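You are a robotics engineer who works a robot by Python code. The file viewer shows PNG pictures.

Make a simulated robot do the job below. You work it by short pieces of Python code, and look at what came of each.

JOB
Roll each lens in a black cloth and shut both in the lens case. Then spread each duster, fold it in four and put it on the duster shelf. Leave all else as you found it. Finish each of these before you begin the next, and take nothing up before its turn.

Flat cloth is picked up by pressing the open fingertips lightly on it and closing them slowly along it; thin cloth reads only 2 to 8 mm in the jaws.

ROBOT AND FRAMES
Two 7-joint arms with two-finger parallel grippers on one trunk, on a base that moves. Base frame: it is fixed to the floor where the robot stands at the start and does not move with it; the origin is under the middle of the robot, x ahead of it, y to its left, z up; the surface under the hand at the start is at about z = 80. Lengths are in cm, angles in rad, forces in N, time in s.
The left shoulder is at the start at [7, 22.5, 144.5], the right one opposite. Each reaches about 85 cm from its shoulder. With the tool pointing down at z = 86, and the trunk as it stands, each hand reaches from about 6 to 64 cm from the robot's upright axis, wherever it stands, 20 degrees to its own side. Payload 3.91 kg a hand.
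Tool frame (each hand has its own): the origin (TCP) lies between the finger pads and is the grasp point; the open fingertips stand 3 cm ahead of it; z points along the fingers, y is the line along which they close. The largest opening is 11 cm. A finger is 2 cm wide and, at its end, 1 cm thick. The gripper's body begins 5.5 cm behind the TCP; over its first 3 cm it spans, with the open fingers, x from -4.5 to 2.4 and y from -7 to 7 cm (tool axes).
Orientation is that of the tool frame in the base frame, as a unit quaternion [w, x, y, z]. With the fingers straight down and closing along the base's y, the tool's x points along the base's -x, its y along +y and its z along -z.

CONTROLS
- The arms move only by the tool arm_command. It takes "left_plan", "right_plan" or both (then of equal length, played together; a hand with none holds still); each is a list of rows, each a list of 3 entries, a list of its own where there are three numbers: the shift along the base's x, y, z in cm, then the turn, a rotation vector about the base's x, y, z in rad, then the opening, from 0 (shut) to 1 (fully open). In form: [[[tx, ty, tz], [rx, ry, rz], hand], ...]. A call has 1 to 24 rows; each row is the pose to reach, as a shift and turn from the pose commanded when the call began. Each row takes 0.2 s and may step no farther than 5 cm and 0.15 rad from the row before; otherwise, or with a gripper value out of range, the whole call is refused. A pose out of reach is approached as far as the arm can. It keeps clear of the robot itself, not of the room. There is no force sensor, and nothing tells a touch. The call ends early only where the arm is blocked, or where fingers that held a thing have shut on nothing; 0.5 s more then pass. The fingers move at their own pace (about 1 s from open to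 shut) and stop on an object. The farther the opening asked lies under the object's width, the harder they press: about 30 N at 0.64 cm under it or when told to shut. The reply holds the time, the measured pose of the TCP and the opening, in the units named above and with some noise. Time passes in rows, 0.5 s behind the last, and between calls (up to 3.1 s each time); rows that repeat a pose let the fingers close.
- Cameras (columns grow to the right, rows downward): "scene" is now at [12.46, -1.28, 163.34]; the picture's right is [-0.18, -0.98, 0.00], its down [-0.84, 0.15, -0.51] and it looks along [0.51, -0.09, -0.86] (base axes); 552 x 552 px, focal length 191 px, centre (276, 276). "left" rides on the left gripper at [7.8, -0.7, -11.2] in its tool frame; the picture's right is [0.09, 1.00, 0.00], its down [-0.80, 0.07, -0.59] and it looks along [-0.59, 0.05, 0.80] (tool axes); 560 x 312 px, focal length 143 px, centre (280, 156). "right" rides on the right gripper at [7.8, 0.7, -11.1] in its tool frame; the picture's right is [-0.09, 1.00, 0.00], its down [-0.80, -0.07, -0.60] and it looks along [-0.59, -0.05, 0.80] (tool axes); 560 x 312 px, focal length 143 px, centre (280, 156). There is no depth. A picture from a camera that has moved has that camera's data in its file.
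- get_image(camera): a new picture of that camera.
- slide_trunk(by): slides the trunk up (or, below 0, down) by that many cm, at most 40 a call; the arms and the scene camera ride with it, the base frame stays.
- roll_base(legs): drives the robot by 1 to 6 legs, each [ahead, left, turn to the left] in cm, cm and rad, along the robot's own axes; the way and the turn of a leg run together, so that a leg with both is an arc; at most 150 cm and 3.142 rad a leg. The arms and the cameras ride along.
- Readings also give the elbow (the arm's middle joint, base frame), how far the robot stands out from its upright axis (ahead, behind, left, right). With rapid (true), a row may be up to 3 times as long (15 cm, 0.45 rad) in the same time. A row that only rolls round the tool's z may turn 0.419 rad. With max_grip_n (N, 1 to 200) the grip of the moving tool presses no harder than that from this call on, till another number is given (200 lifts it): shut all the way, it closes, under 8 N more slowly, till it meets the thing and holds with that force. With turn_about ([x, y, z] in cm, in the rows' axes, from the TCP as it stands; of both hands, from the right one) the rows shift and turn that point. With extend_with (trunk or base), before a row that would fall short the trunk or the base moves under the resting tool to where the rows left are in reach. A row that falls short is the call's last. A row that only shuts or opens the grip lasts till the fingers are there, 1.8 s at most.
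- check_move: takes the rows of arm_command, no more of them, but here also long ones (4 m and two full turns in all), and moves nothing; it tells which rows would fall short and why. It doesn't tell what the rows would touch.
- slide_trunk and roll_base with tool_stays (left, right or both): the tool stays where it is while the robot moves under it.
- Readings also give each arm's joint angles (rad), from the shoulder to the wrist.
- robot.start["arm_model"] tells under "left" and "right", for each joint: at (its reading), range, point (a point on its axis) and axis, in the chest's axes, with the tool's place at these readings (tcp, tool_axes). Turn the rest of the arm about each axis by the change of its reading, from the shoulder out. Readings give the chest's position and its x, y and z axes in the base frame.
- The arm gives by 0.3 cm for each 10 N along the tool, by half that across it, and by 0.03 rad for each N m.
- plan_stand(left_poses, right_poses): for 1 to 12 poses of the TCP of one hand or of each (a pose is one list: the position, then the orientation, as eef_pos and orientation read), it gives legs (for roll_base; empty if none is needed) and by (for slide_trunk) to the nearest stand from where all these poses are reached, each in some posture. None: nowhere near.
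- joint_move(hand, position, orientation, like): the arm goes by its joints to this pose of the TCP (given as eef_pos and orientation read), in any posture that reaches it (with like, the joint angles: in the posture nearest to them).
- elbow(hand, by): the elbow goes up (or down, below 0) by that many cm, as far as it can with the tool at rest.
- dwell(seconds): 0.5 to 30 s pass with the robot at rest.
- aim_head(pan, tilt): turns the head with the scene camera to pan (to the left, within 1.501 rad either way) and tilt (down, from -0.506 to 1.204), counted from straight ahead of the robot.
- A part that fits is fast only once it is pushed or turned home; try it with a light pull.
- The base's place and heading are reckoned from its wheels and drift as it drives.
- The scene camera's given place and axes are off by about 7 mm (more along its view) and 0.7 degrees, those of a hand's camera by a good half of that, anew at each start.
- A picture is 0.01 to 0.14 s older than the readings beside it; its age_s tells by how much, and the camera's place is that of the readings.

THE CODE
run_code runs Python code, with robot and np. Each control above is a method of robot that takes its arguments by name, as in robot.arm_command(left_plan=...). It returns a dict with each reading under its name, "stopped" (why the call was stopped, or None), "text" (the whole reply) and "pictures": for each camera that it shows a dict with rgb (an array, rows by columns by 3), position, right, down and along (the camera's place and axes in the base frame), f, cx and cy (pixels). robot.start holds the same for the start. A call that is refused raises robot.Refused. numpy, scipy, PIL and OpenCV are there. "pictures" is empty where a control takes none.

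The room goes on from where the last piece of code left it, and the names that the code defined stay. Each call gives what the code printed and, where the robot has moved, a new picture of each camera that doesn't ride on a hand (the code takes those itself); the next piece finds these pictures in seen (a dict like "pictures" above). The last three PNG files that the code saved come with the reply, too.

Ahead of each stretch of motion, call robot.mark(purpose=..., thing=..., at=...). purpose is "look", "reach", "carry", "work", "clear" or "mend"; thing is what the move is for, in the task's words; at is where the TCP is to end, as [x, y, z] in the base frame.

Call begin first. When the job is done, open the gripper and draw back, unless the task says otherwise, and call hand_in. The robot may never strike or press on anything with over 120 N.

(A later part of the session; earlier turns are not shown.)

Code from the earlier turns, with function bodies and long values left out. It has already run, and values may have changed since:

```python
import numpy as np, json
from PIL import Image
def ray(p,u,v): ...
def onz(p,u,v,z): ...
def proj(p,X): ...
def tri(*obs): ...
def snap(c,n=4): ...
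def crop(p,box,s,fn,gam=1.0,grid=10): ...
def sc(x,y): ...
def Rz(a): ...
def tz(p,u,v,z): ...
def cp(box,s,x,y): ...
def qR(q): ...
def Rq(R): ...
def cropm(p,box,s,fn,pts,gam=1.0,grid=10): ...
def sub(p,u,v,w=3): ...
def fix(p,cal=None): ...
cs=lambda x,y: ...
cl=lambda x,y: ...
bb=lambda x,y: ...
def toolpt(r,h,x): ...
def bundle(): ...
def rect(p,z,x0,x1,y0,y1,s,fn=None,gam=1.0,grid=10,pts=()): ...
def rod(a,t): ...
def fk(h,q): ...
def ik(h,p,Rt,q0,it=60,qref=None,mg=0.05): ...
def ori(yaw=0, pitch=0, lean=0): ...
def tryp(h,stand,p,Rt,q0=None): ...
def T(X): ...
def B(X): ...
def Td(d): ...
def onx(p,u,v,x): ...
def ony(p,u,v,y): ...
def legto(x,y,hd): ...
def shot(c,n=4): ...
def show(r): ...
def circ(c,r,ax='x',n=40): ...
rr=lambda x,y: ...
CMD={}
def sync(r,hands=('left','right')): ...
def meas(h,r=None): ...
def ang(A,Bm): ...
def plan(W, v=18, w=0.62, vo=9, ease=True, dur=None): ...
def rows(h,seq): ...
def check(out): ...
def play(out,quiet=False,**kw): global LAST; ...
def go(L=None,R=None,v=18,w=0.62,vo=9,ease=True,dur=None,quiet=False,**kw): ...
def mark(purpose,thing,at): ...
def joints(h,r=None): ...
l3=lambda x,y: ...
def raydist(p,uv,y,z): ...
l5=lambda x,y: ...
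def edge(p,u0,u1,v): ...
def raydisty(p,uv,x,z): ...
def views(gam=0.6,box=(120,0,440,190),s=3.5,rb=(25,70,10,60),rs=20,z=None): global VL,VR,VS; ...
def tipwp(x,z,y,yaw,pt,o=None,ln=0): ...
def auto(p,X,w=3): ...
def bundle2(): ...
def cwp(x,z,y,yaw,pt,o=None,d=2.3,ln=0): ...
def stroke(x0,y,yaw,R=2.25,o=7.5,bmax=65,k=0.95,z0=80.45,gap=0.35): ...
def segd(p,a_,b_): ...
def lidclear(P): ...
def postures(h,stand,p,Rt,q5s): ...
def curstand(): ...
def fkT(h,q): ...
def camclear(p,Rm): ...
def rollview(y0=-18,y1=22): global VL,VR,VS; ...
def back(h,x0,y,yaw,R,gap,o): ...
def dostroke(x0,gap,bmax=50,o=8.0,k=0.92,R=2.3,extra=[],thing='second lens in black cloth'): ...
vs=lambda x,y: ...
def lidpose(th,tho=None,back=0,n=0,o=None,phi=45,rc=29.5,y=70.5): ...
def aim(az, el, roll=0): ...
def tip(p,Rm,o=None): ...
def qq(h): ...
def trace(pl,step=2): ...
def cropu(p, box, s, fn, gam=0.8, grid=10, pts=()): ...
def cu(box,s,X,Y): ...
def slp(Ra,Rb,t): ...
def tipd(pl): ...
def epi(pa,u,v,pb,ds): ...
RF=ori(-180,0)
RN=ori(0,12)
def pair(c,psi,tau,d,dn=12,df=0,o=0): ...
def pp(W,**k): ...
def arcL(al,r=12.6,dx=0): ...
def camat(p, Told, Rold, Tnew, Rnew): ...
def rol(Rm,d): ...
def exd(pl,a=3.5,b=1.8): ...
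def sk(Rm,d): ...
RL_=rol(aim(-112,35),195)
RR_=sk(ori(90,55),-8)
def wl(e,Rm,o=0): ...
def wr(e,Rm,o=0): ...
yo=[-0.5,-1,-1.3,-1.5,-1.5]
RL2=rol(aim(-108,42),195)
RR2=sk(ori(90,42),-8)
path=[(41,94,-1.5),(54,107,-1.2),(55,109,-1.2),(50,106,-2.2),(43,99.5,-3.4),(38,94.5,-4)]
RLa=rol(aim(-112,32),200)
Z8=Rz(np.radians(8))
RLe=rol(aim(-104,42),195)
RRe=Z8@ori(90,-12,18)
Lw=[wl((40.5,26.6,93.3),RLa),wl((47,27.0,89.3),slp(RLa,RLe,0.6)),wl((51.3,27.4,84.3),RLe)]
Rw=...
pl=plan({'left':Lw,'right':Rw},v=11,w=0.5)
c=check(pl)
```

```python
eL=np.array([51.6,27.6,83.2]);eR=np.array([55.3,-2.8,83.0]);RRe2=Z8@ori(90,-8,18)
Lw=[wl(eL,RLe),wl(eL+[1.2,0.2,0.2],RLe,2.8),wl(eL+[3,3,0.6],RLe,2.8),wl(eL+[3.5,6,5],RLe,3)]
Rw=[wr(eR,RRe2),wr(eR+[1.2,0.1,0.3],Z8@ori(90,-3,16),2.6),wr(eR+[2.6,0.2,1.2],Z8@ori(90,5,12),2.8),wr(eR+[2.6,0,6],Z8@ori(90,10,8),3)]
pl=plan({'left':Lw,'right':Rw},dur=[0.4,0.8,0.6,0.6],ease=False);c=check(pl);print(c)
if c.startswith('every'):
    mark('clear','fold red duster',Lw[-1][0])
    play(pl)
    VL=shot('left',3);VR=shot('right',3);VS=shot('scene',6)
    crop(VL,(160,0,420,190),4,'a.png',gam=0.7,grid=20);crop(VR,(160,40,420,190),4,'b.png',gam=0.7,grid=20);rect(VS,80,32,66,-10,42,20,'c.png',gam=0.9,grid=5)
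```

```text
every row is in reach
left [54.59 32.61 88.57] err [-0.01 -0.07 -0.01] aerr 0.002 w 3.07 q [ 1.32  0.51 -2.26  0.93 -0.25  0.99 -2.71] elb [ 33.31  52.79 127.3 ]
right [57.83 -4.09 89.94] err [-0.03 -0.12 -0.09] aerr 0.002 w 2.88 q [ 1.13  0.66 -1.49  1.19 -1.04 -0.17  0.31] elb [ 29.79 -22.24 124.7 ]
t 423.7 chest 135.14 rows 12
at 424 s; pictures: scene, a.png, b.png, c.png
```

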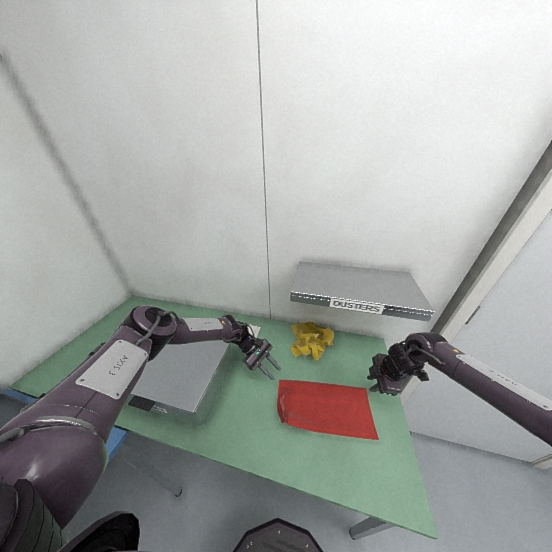

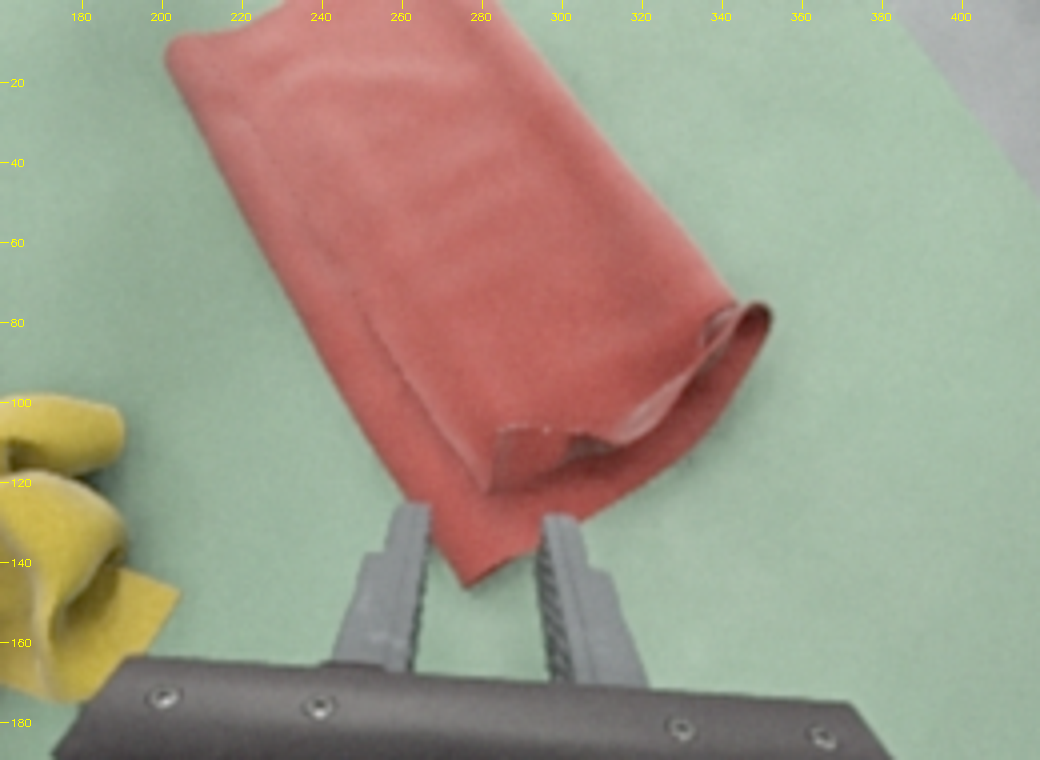

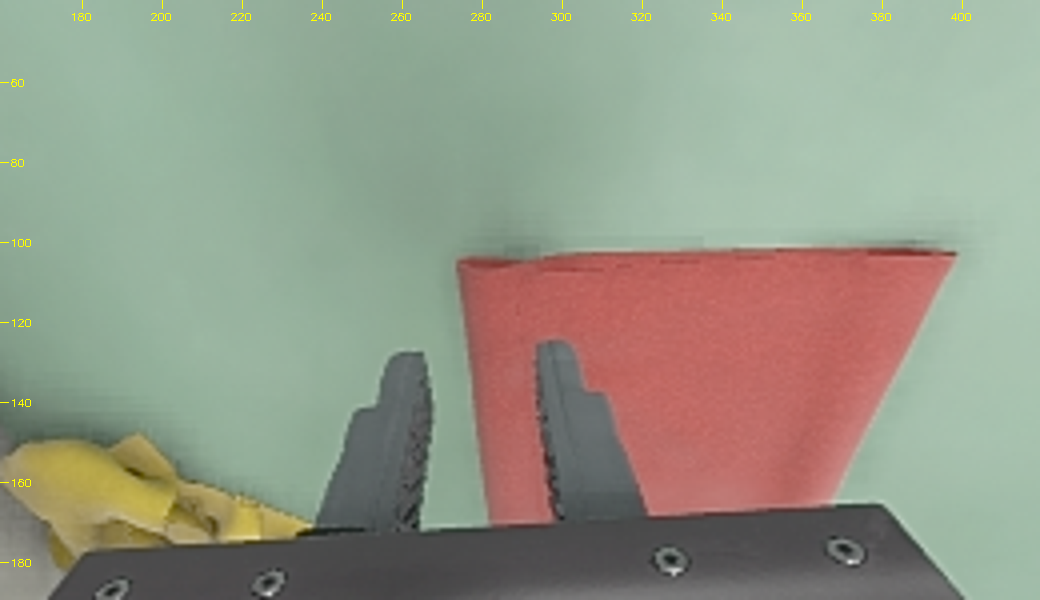

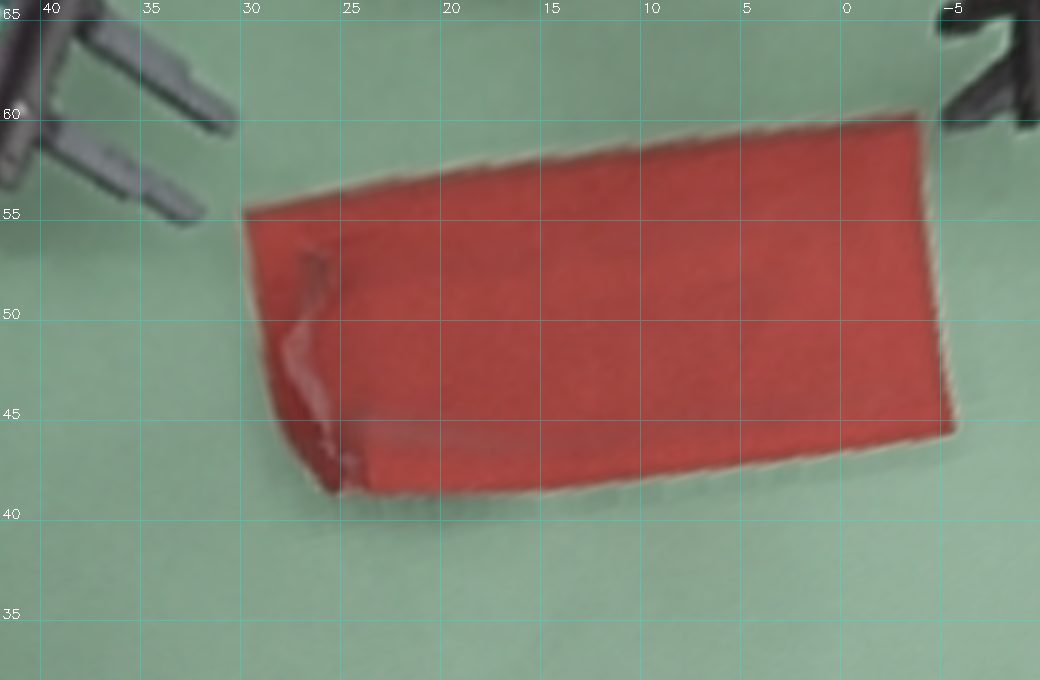

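```python
Rs=rol(aim(-82,48),180)
def st(y,z,o=8.6): return tip((47.6-0.14*(y-25),y,z),Rs,o)
Lw=[st(24.5,86.5,7),st(22,82.6),st(23.2,81.25),st(27,81.2),st(30.5,81.2),st(32,85)]
pl=plan({'left':Lw},v=[14,10,6,6,6,10]);c=check(pl);print(len(pl['left']),c)
if c.startswith('every'):
    mark('work','smooth red duster',Lw[-2][0])
    play(pl)
    VL=shot('left',3);VS=shot('scene',6)
    crop(VL,(160,0,420,190),4,'a.png',gam=0.7,grid=20);rect(VS,80,32,66,-10,42,20,'c.png',gam=0.9,grid=5)
```

```text
19 every row is in reach
left [46.36 33.96 87.3 ] err [ 0.02 -0.03  0.07] aerr 0.003 w 8.45 q [ 1.26  0.92 -2.09  1.54 -0.28  0.37 -2.33] elb [ 25.97  62.27 128.21]
t 428.0 chest 135.14 rows 19
at 428 s; pictures: scene, a.png, c.png
```

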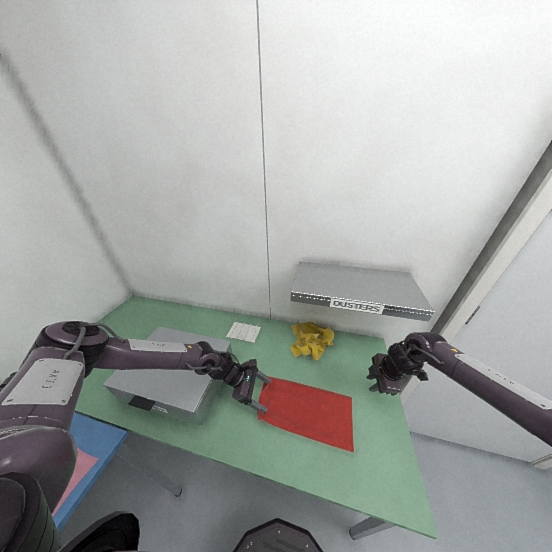

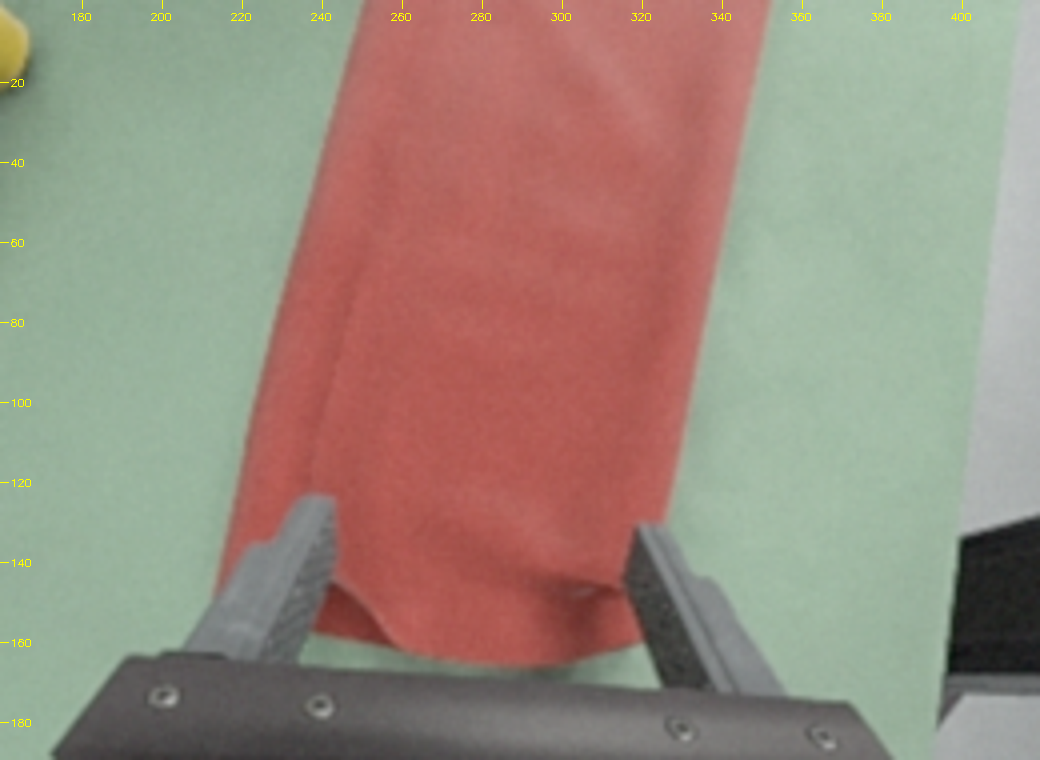

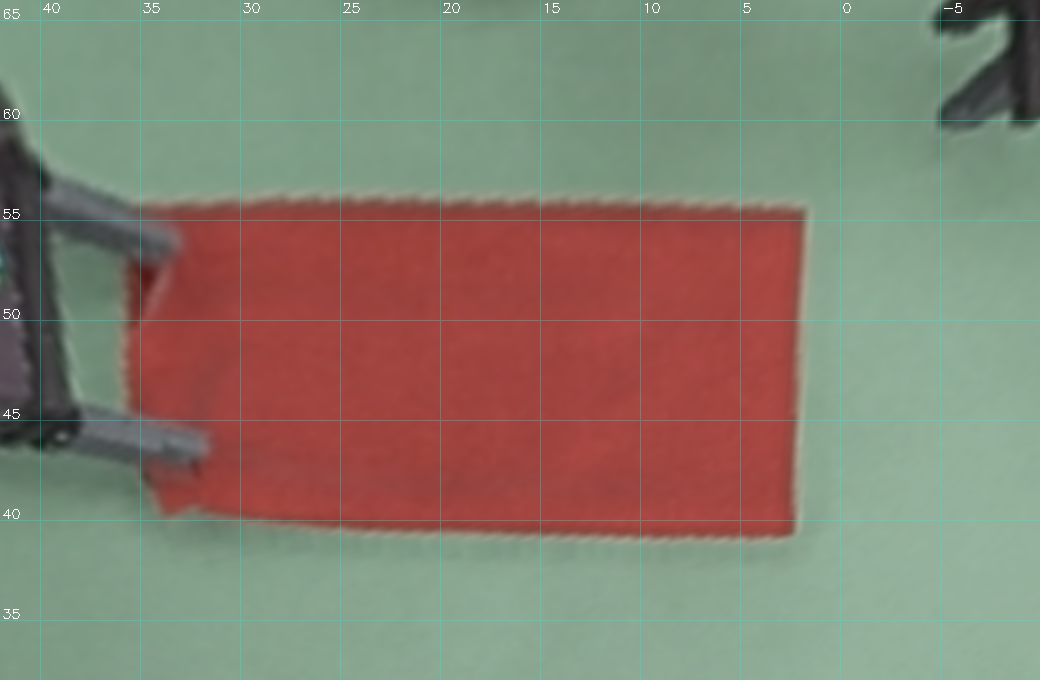

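```python
ym=18.7
Lw=[tip((52,25,85.5),slp(CMD['left'][1],RF,0.55),5),tip((55.2,ym,82.6),RF,3.3)]
Rw=[tip((48,8,86),slp(CMD['right'][1],RN,0.55),3.2),tip((41.4,ym,82.8),RN,3.3)]
pl=plan({'left':Lw,'right':Rw},v=14);c=check(pl);print(len(pl['left']),c)
if c.startswith('every'):
    mark('reach','red duster middle line',Lw[-1][0])
    play(pl)
    VL=shot('left',8);VR=shot('right',4);VS=shot('scene',4)
    crop(VL,(110,70,450,190),3.4,'a.png',gam=0.7,grid=20);crop(VR,(110,70,450,190),3.4,'b.png',gam=0.7,grid=20)
    im=rect(VL,80.15,48,60,0,38,30,None,gam=0.7,grid=0).astype(float);im=np.clip((im-im[100:250,200:900].mean((0,1)))*4+128,0,255).astype(np.uint8);Image.fromarray(im).save('c.png')
```

```text
16 every row is in reach
left [55.23 18.61 85.6 ] err [ 0.03 -0.09  0.  ] aerr 0.004 w 3.36 q [ 1.2  -0.05 -1.8   0.66 -1.15 -0.07 -0.83] elb [ 35.05  35.92 123.9 ]
right [40.75 18.69 85.71] err [-0.02 -0.01 -0.02] aerr 0.004 w 3.17 q [ 0.7   0.22 -1.28  1.45 -1.28 -1.01  2.46] elb [ 26.77 -10.18 112.7 ]
t 431.7 chest 135.02 rows 16
at 432 s; pictures: scene, a.png, b.png, c.png
```

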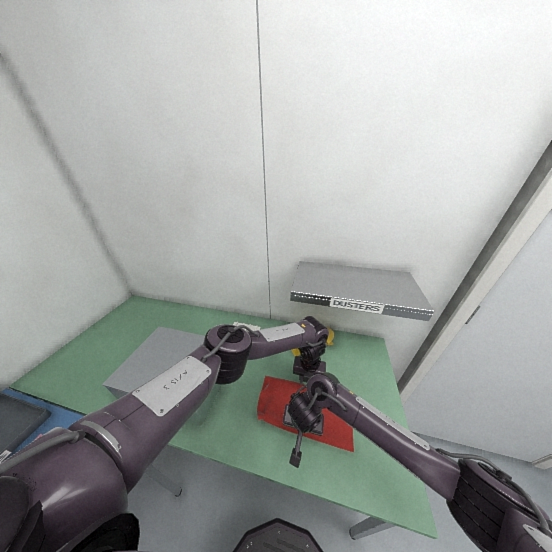

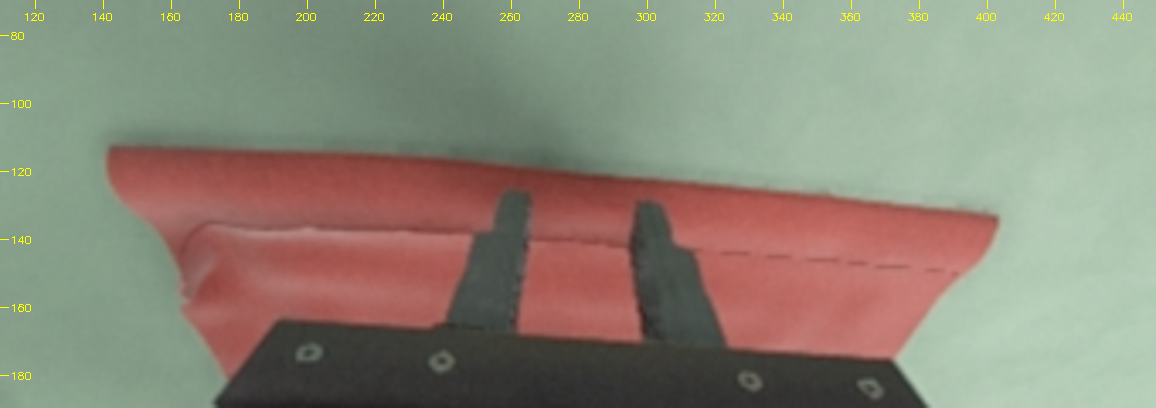

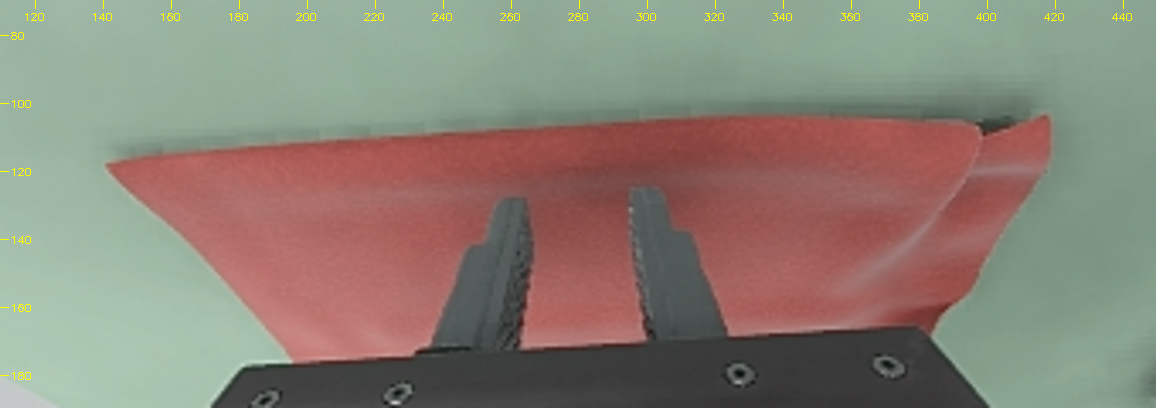

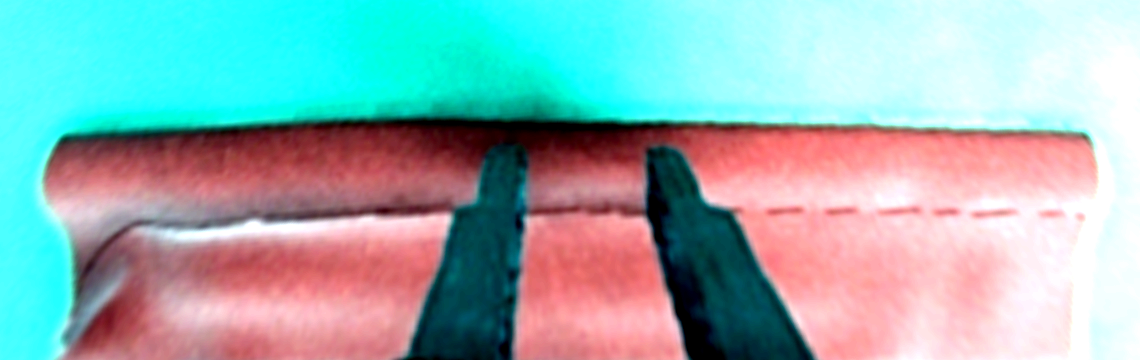

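```python
import inspect
VL=shot('left',4); VR=shot('right',4); VS=shot('scene',4)
from PIL import Image
Image.fromarray(VL['rgb'].astype(np.uint8)).resize((1120,624),Image.LANCZOS).save('a.png')
Image.fromarray(VR['rgb'].astype(np.uint8)).resize((1120,624),Image.LANCZOS).save('b.png')
Image.fromarray(VS['rgb'].astype(np.uint8)).resize((1104,1104),Image.LANCZOS).save('c.png')
```

```text
at 432 s; pictures: a.png, b.png, c.png
```

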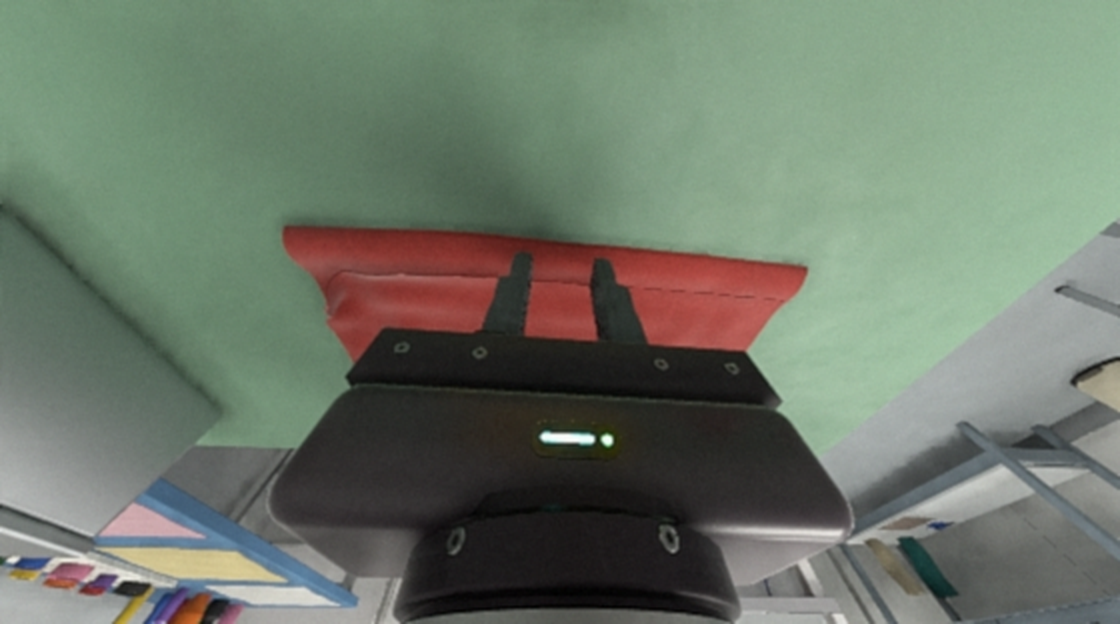

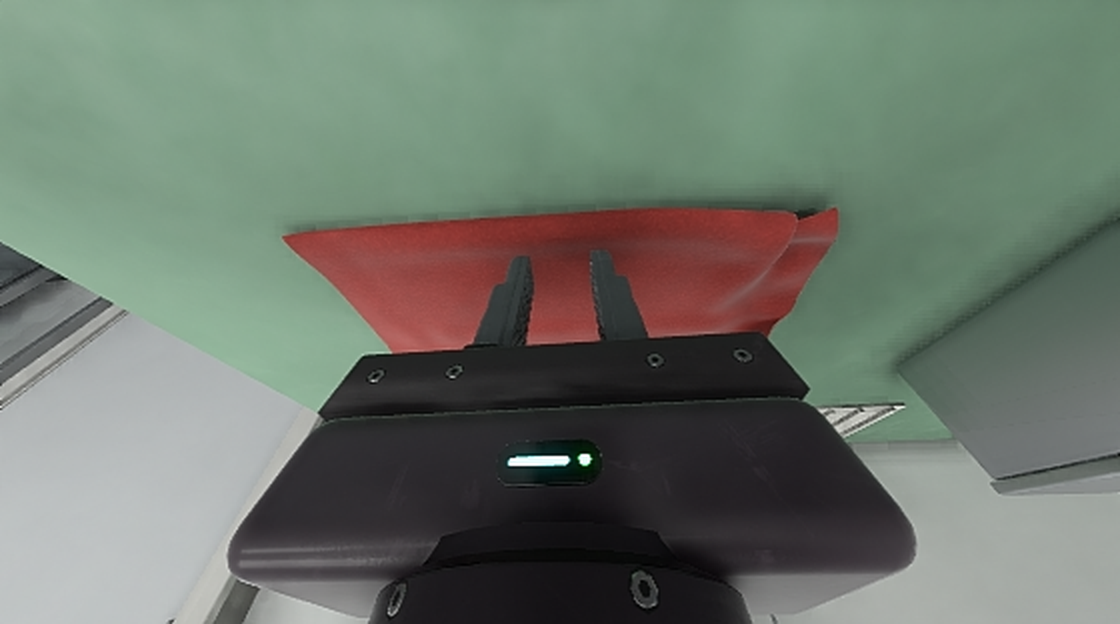

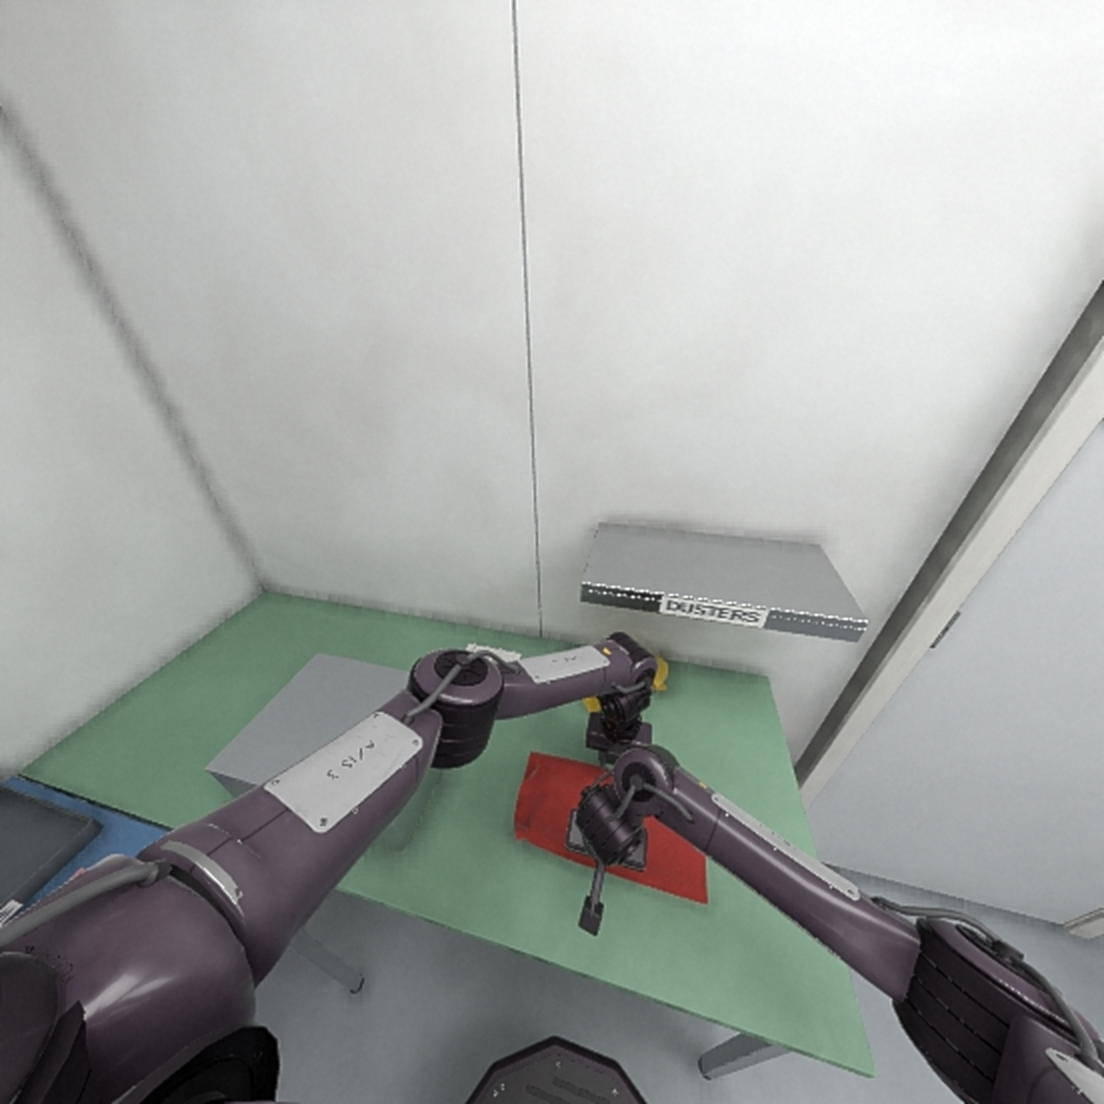

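```python
VL=shot('left',12); VR=shot('right',12); VS=shot('scene',12)
crop(VL,(130,100,280,190),8,'a.png',0.7)
crop(VL,(280,110,420,190),8,'b.png',0.7)
crop(VS,(250,365,365,460),10,'c.png',0.7)
print(T(VL['position']),T(VR['position']),T(VS['position']))
for u,v in [(141.5,114),(403.5,133.5),(270,120),(270,140),(165,137),(395,149)]:
    print((u,v),[np.round(tz(VL,u,v,z),1) for z in (80,80.5,81,81.5)])
```

```text
[63.25 19.51 97.64] [31.07 19.33 95.11] [ 14.77  19.7  158.07]
(141.5, 114) [array([55.3, 36.2, 80. ]), array([55.5, 35.8, 80.5]), array([55.7, 35.3, 81. ]), array([55.9, 34.8, 81.5])]
(403.5, 133.5) [array([55.6,  1.6, 80. ]), array([55.8,  2.2, 80.5]), array([56. ,  2.7, 81. ]), array([56.2,  3.2, 81.5])]
(270, 120) [array([55.9, 20.1, 80. ]), array([56.1, 20.1, 80.5]), array([56.3, 20.1, 81. ]), array([56.5, 20. , 81.5])]
(270, 140) [array([52.9, 20. , 80. ]), array([53.2, 19.9, 80.5]), array([53.5, 19.9, 81. ]), array([53.8, 19.9, 81.5])]
(165, 137) [array([52.1, 34.6, 80. ]), array([52.4, 34.1, 80.5]), array([52.8, 33.7, 81. ]), array([53.1, 33.3, 81.5])]
(395, 149) [array([53. ,  1.4, 80. ]), array([53.3,  1.9, 80.5]), array([53.6,  2.4, 81. ]), array([53.9,  2.9, 81.5])]
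at 432 s; pictures: a.png, b.png, c.png
```

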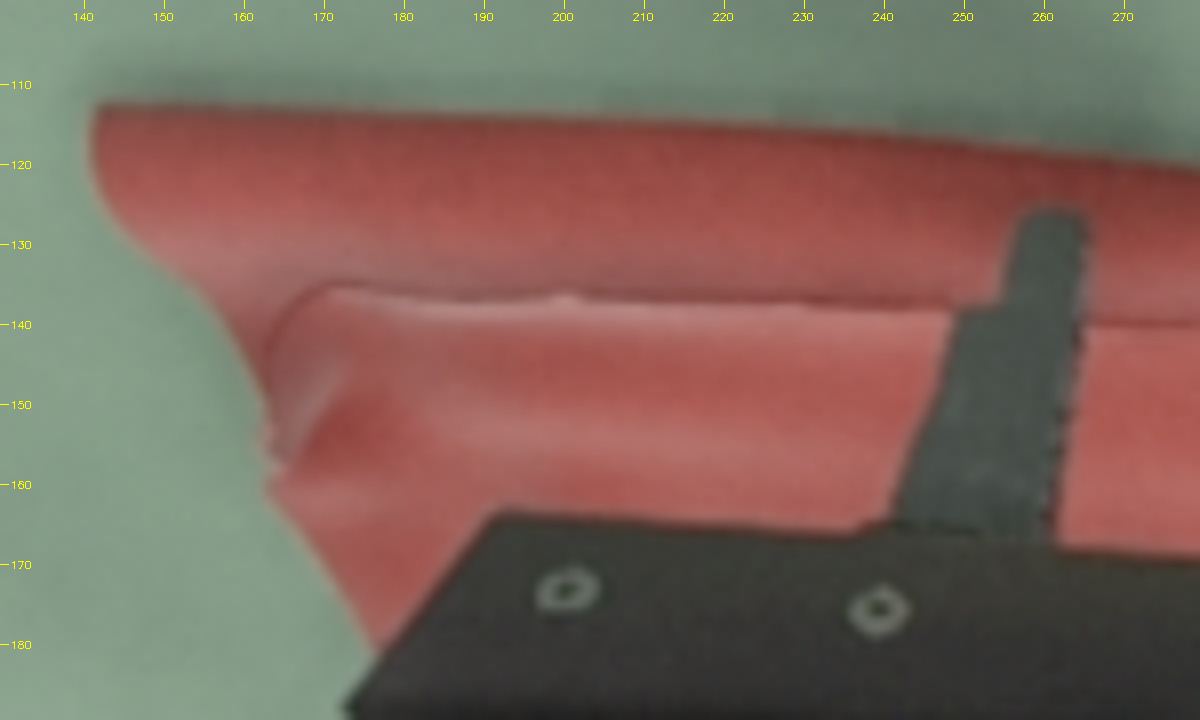

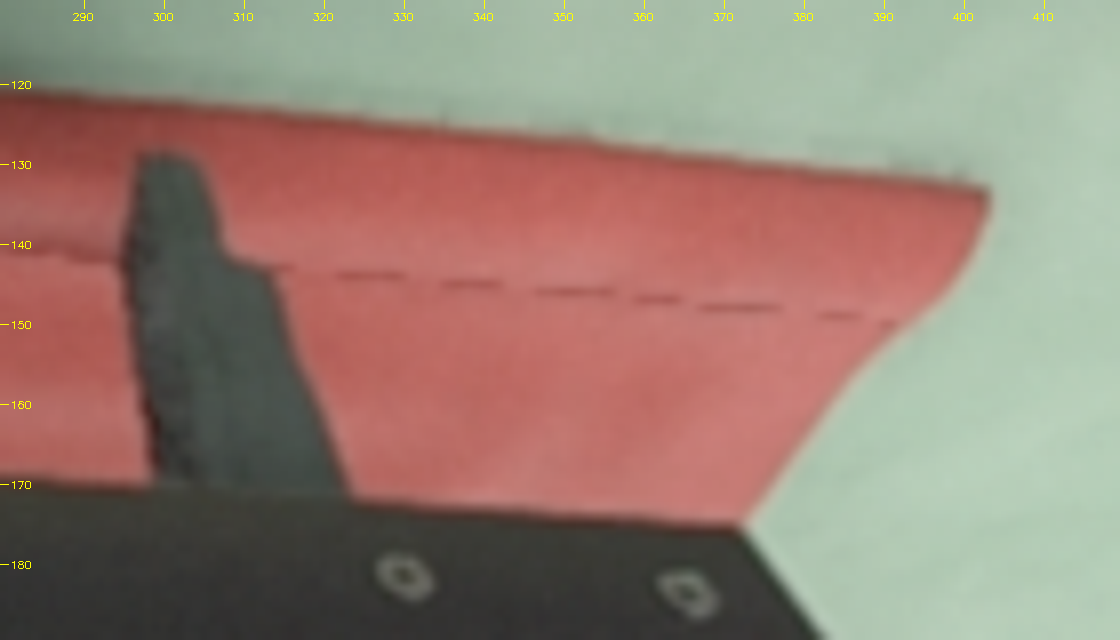

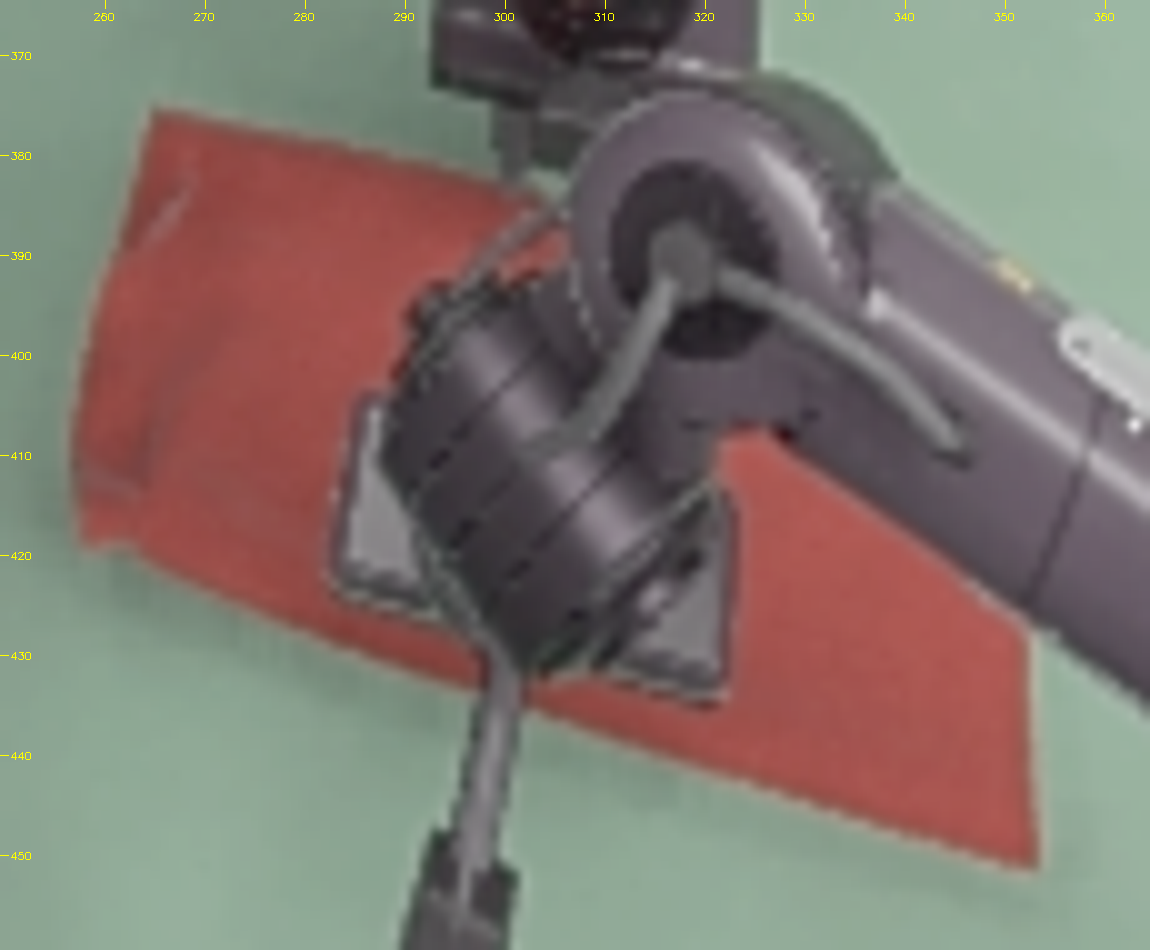

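```python
for yy in (1.6,2.2):
    print(yy,[np.round(ony(VL,u,v,yy),1) for u,v in [(403.5,133.5),(402.5,138),(400.5,143),(397,147.5),(391,151.5),(385,159),(379,167),(373,175)]])
for yy in (36.2,35.5):
    print(yy,[np.round(ony(VL,u,v,yy),1) for u,v in [(142,113),(141,118),(142.5,124),(147,130),(155,137),(160,145),(163,152),(163,160),(170,170),(177,181)]])
crop(VR,(135,105,215,180),12,'a.png',0.7)
crop(VR,(350,95,430,175),12,'b.png',0.7)
rect(VS,80.5,30,65,-5,45,20,'c.png',0.8,5)
```

```text
1.6 [array([55.5,  1.6, 80. ]), array([55. ,  1.6, 80.2]), array([54.3,  1.6, 80.4]), array([53.5,  1.6, 80.4]), array([52.5,  1.6, 79.9]), array([50.9,  1.6, 79.7]), array([49.1,  1.6, 79.6]), array([47.1,  1.6, 79.5])]
2.2 [array([55.8,  2.2, 80.5]), array([55.3,  2.2, 80.8]), array([54.6,  2.2, 81. ]), array([53.8,  2.2, 81. ]), array([52.8,  2.2, 80.5]), array([51.3,  2.2, 80.3]), array([49.6,  2.2, 80.2]), array([47.7,  2.2, 80.1])]
36.2 [array([55.4, 36.2, 79.9]), array([54.9, 36.2, 80.4]), array([54.2, 36.2, 80.6]), array([53.2, 36.2, 80.4]), array([51.8, 36.2, 79.7]), array([50.4, 36.2, 79.6]), array([49.2, 36.2, 79.6]), array([48.1, 36.2, 80.3]), array([45.7, 36.2, 79.9]), array([42.8, 36.2, 79.6])]
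35.5 [array([55.7, 35.5, 80.7]), array([55.2, 35.5, 81.1]), array([54.6, 35.5, 81.3]), array([53.7, 35.5, 81.1]), array([52.3, 35.5, 80.5]), array([50.9, 35.5, 80.3]), array([49.7, 35.5, 80.4]), array([48.7, 35.5, 81. ]), array([46.5, 35.5, 80.7]), array([43.6, 35.5, 80.4])]
at 432 s; pictures: a.png, b.png, c.png
```

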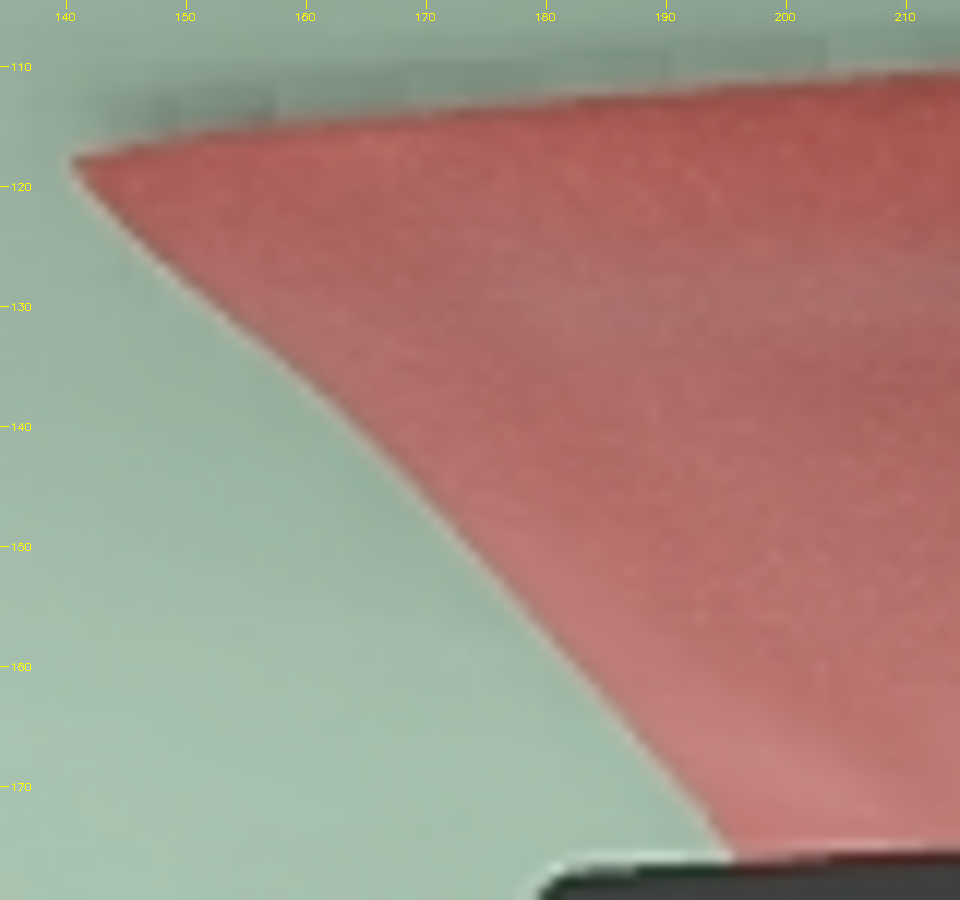

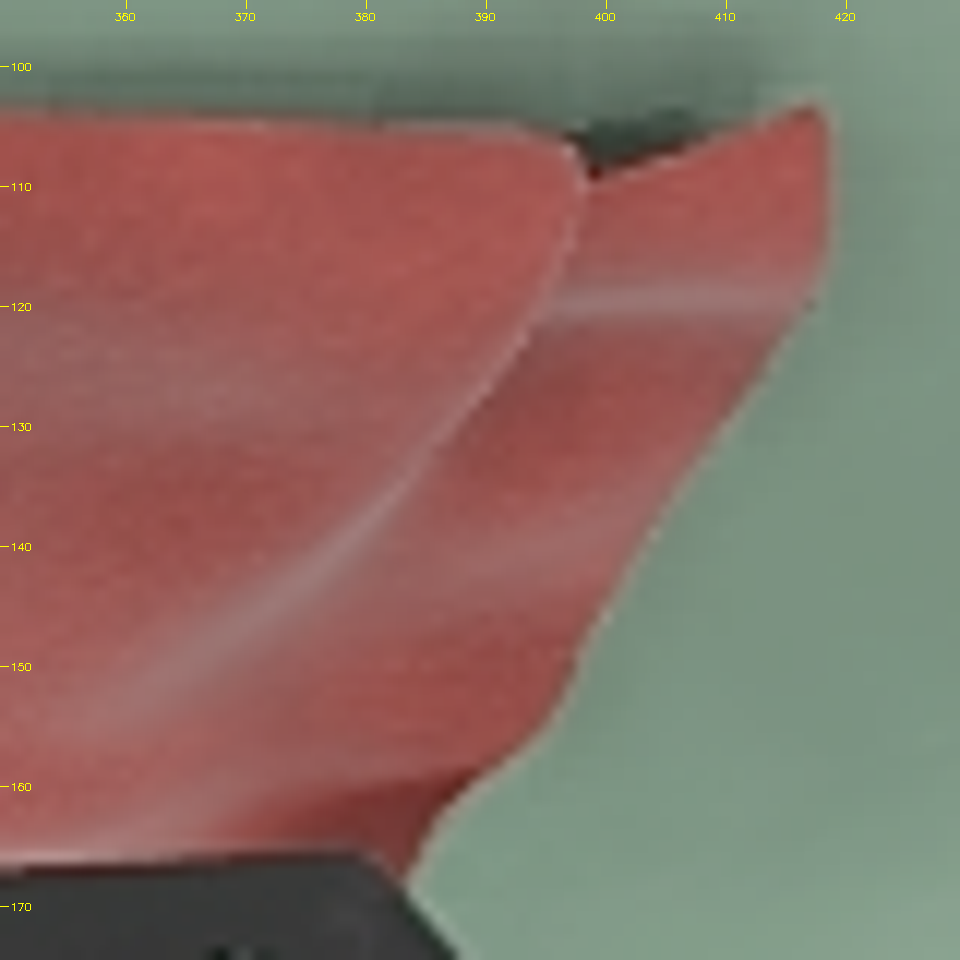

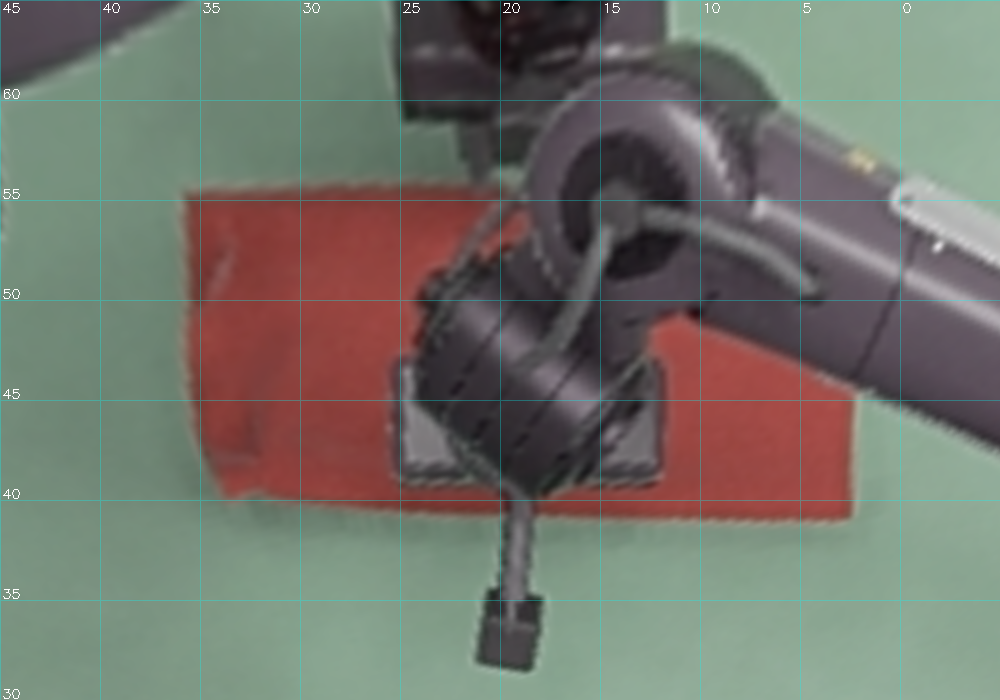

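```python
xf,xn,ym=54.8,40.5,18.8
mark('reach','red duster, middle of both long edges',[xf,ym,83])
pl=plan({'left':[tip((xf,ym,80.9),RF,3.3),tip((xf,ym,80.0),RF,3.3),tip((xf,ym,80.0),RF,0),tip((xf,ym,80.0),RF,0)],
         'right':[tip((xn,ym,81.2),RN,3.3),tip((xn,ym,80.15),RN,3.3),tip((xn,ym,80.15),RN,0),tip((xn,ym,80.15),RN,0)]},dur=[0.4,0.6,1.8,0.6],ease=False)
print(check(pl))
play(pl)
d=xf-xn;cx=(xf+xn)/2
print(meas('left')[2],meas('right')[2])
VL=shot('left',4); VR=shot('right',4)
crop(VL,(130,80,430,190),4,'a.png',0.7,20)
crop(VR,(130,80,430,190),4,'b.png',0.7,20)
```

```text
every row is in reach
left [54.9  18.61 83.24] err [ 0.1  -0.19  0.24] aerr 0.005 w 0.38 q [ 1.15 -0.12 -1.83  0.52 -1.11 -0.04 -0.88] elb [ 34.19  33.98 122.6 ]
right [39.9  18.79 83.26] err [ 0.02 -0.01  0.18] aerr 0.004 w 0.0 q [ 0.68  0.23 -1.33  1.42 -1.14 -1.01  2.37] elb [ 26.14 -10.47 112.3 ]
t 439.9 chest 135.02 rows 17
0.38 0.0
at 440 s; pictures: scene, a.png, b.png
```

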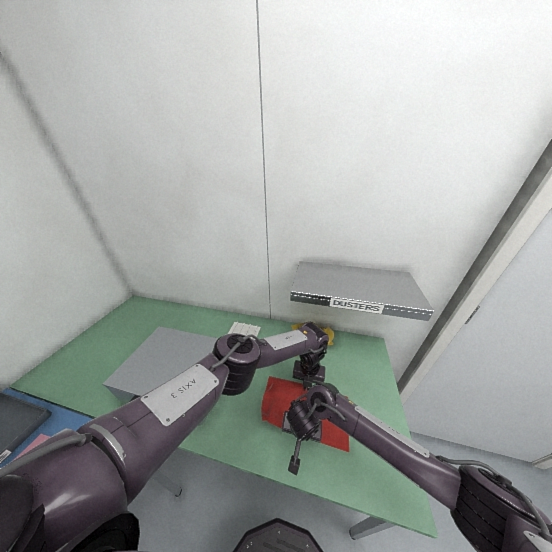

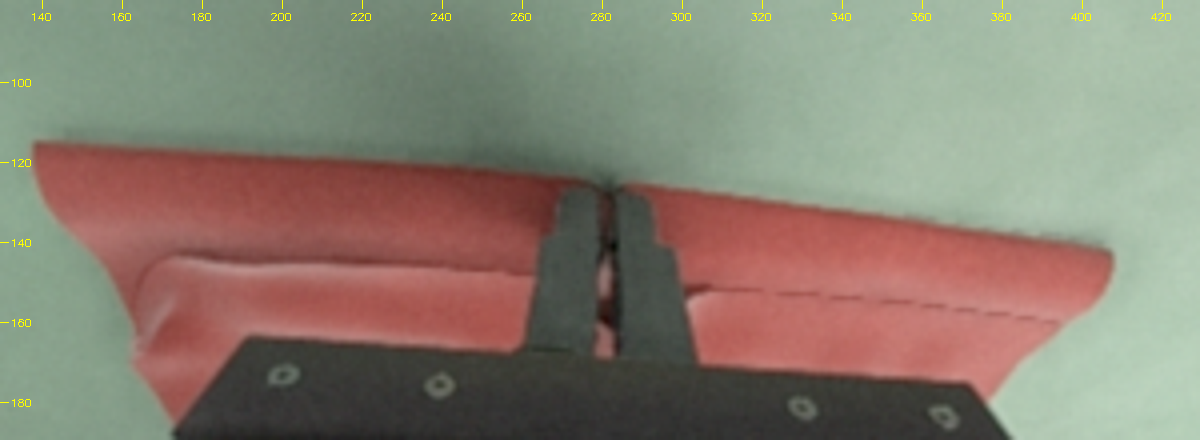

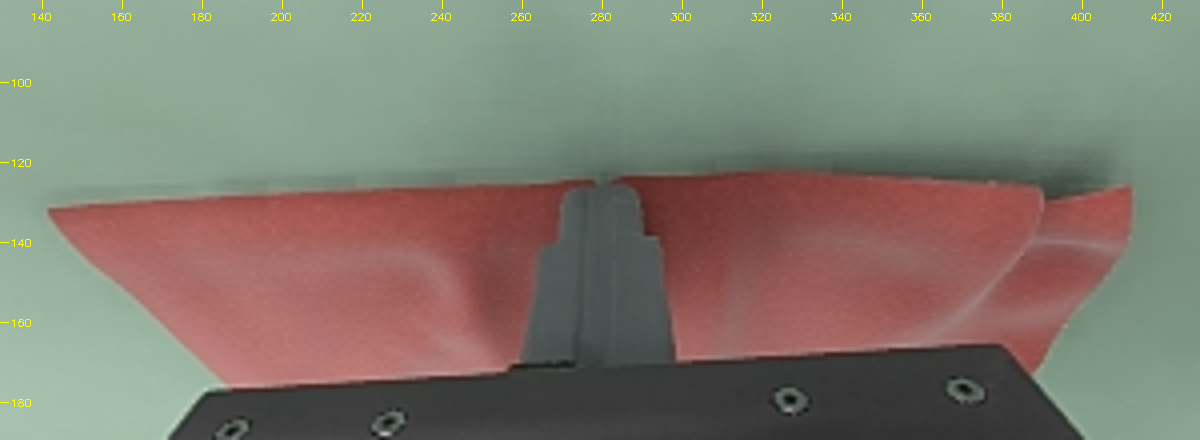

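```python
mark('work','red duster, second fold: lift the middle',[xf,ym,89])
pl=pp([pair((cx,ym,86),0,0,d)],v=7)
print(check(pl)); play(pl)
VL=shot('left',4); VR=shot('right',4)
crop(VL,(130,80,430,190),4,'a.png',0.7,20)
crop(VR,(130,80,430,190),4,'b.png',0.7,20)
```

```text
every row is in reach
left [54.88 18.71 89.  ] err [ 0.08 -0.09  0.  ] aerr 0.005 w 0.38 q [ 1.26  0.02 -1.75  0.82 -1.23 -0.11 -0.76] elb [ 35.9  38.1 125.5]
right [39.85 18.75 88.91] err [-0.03 -0.05 -0.02] aerr 0.003 w 0.0 q [ 0.72  0.21 -1.23  1.53 -1.48 -1.03  2.64] elb [ 27.14  -9.78 113.  ]
t 441.7 chest 135.06 rows 7
at 442 s; pictures: scene, a.png, b.png
```

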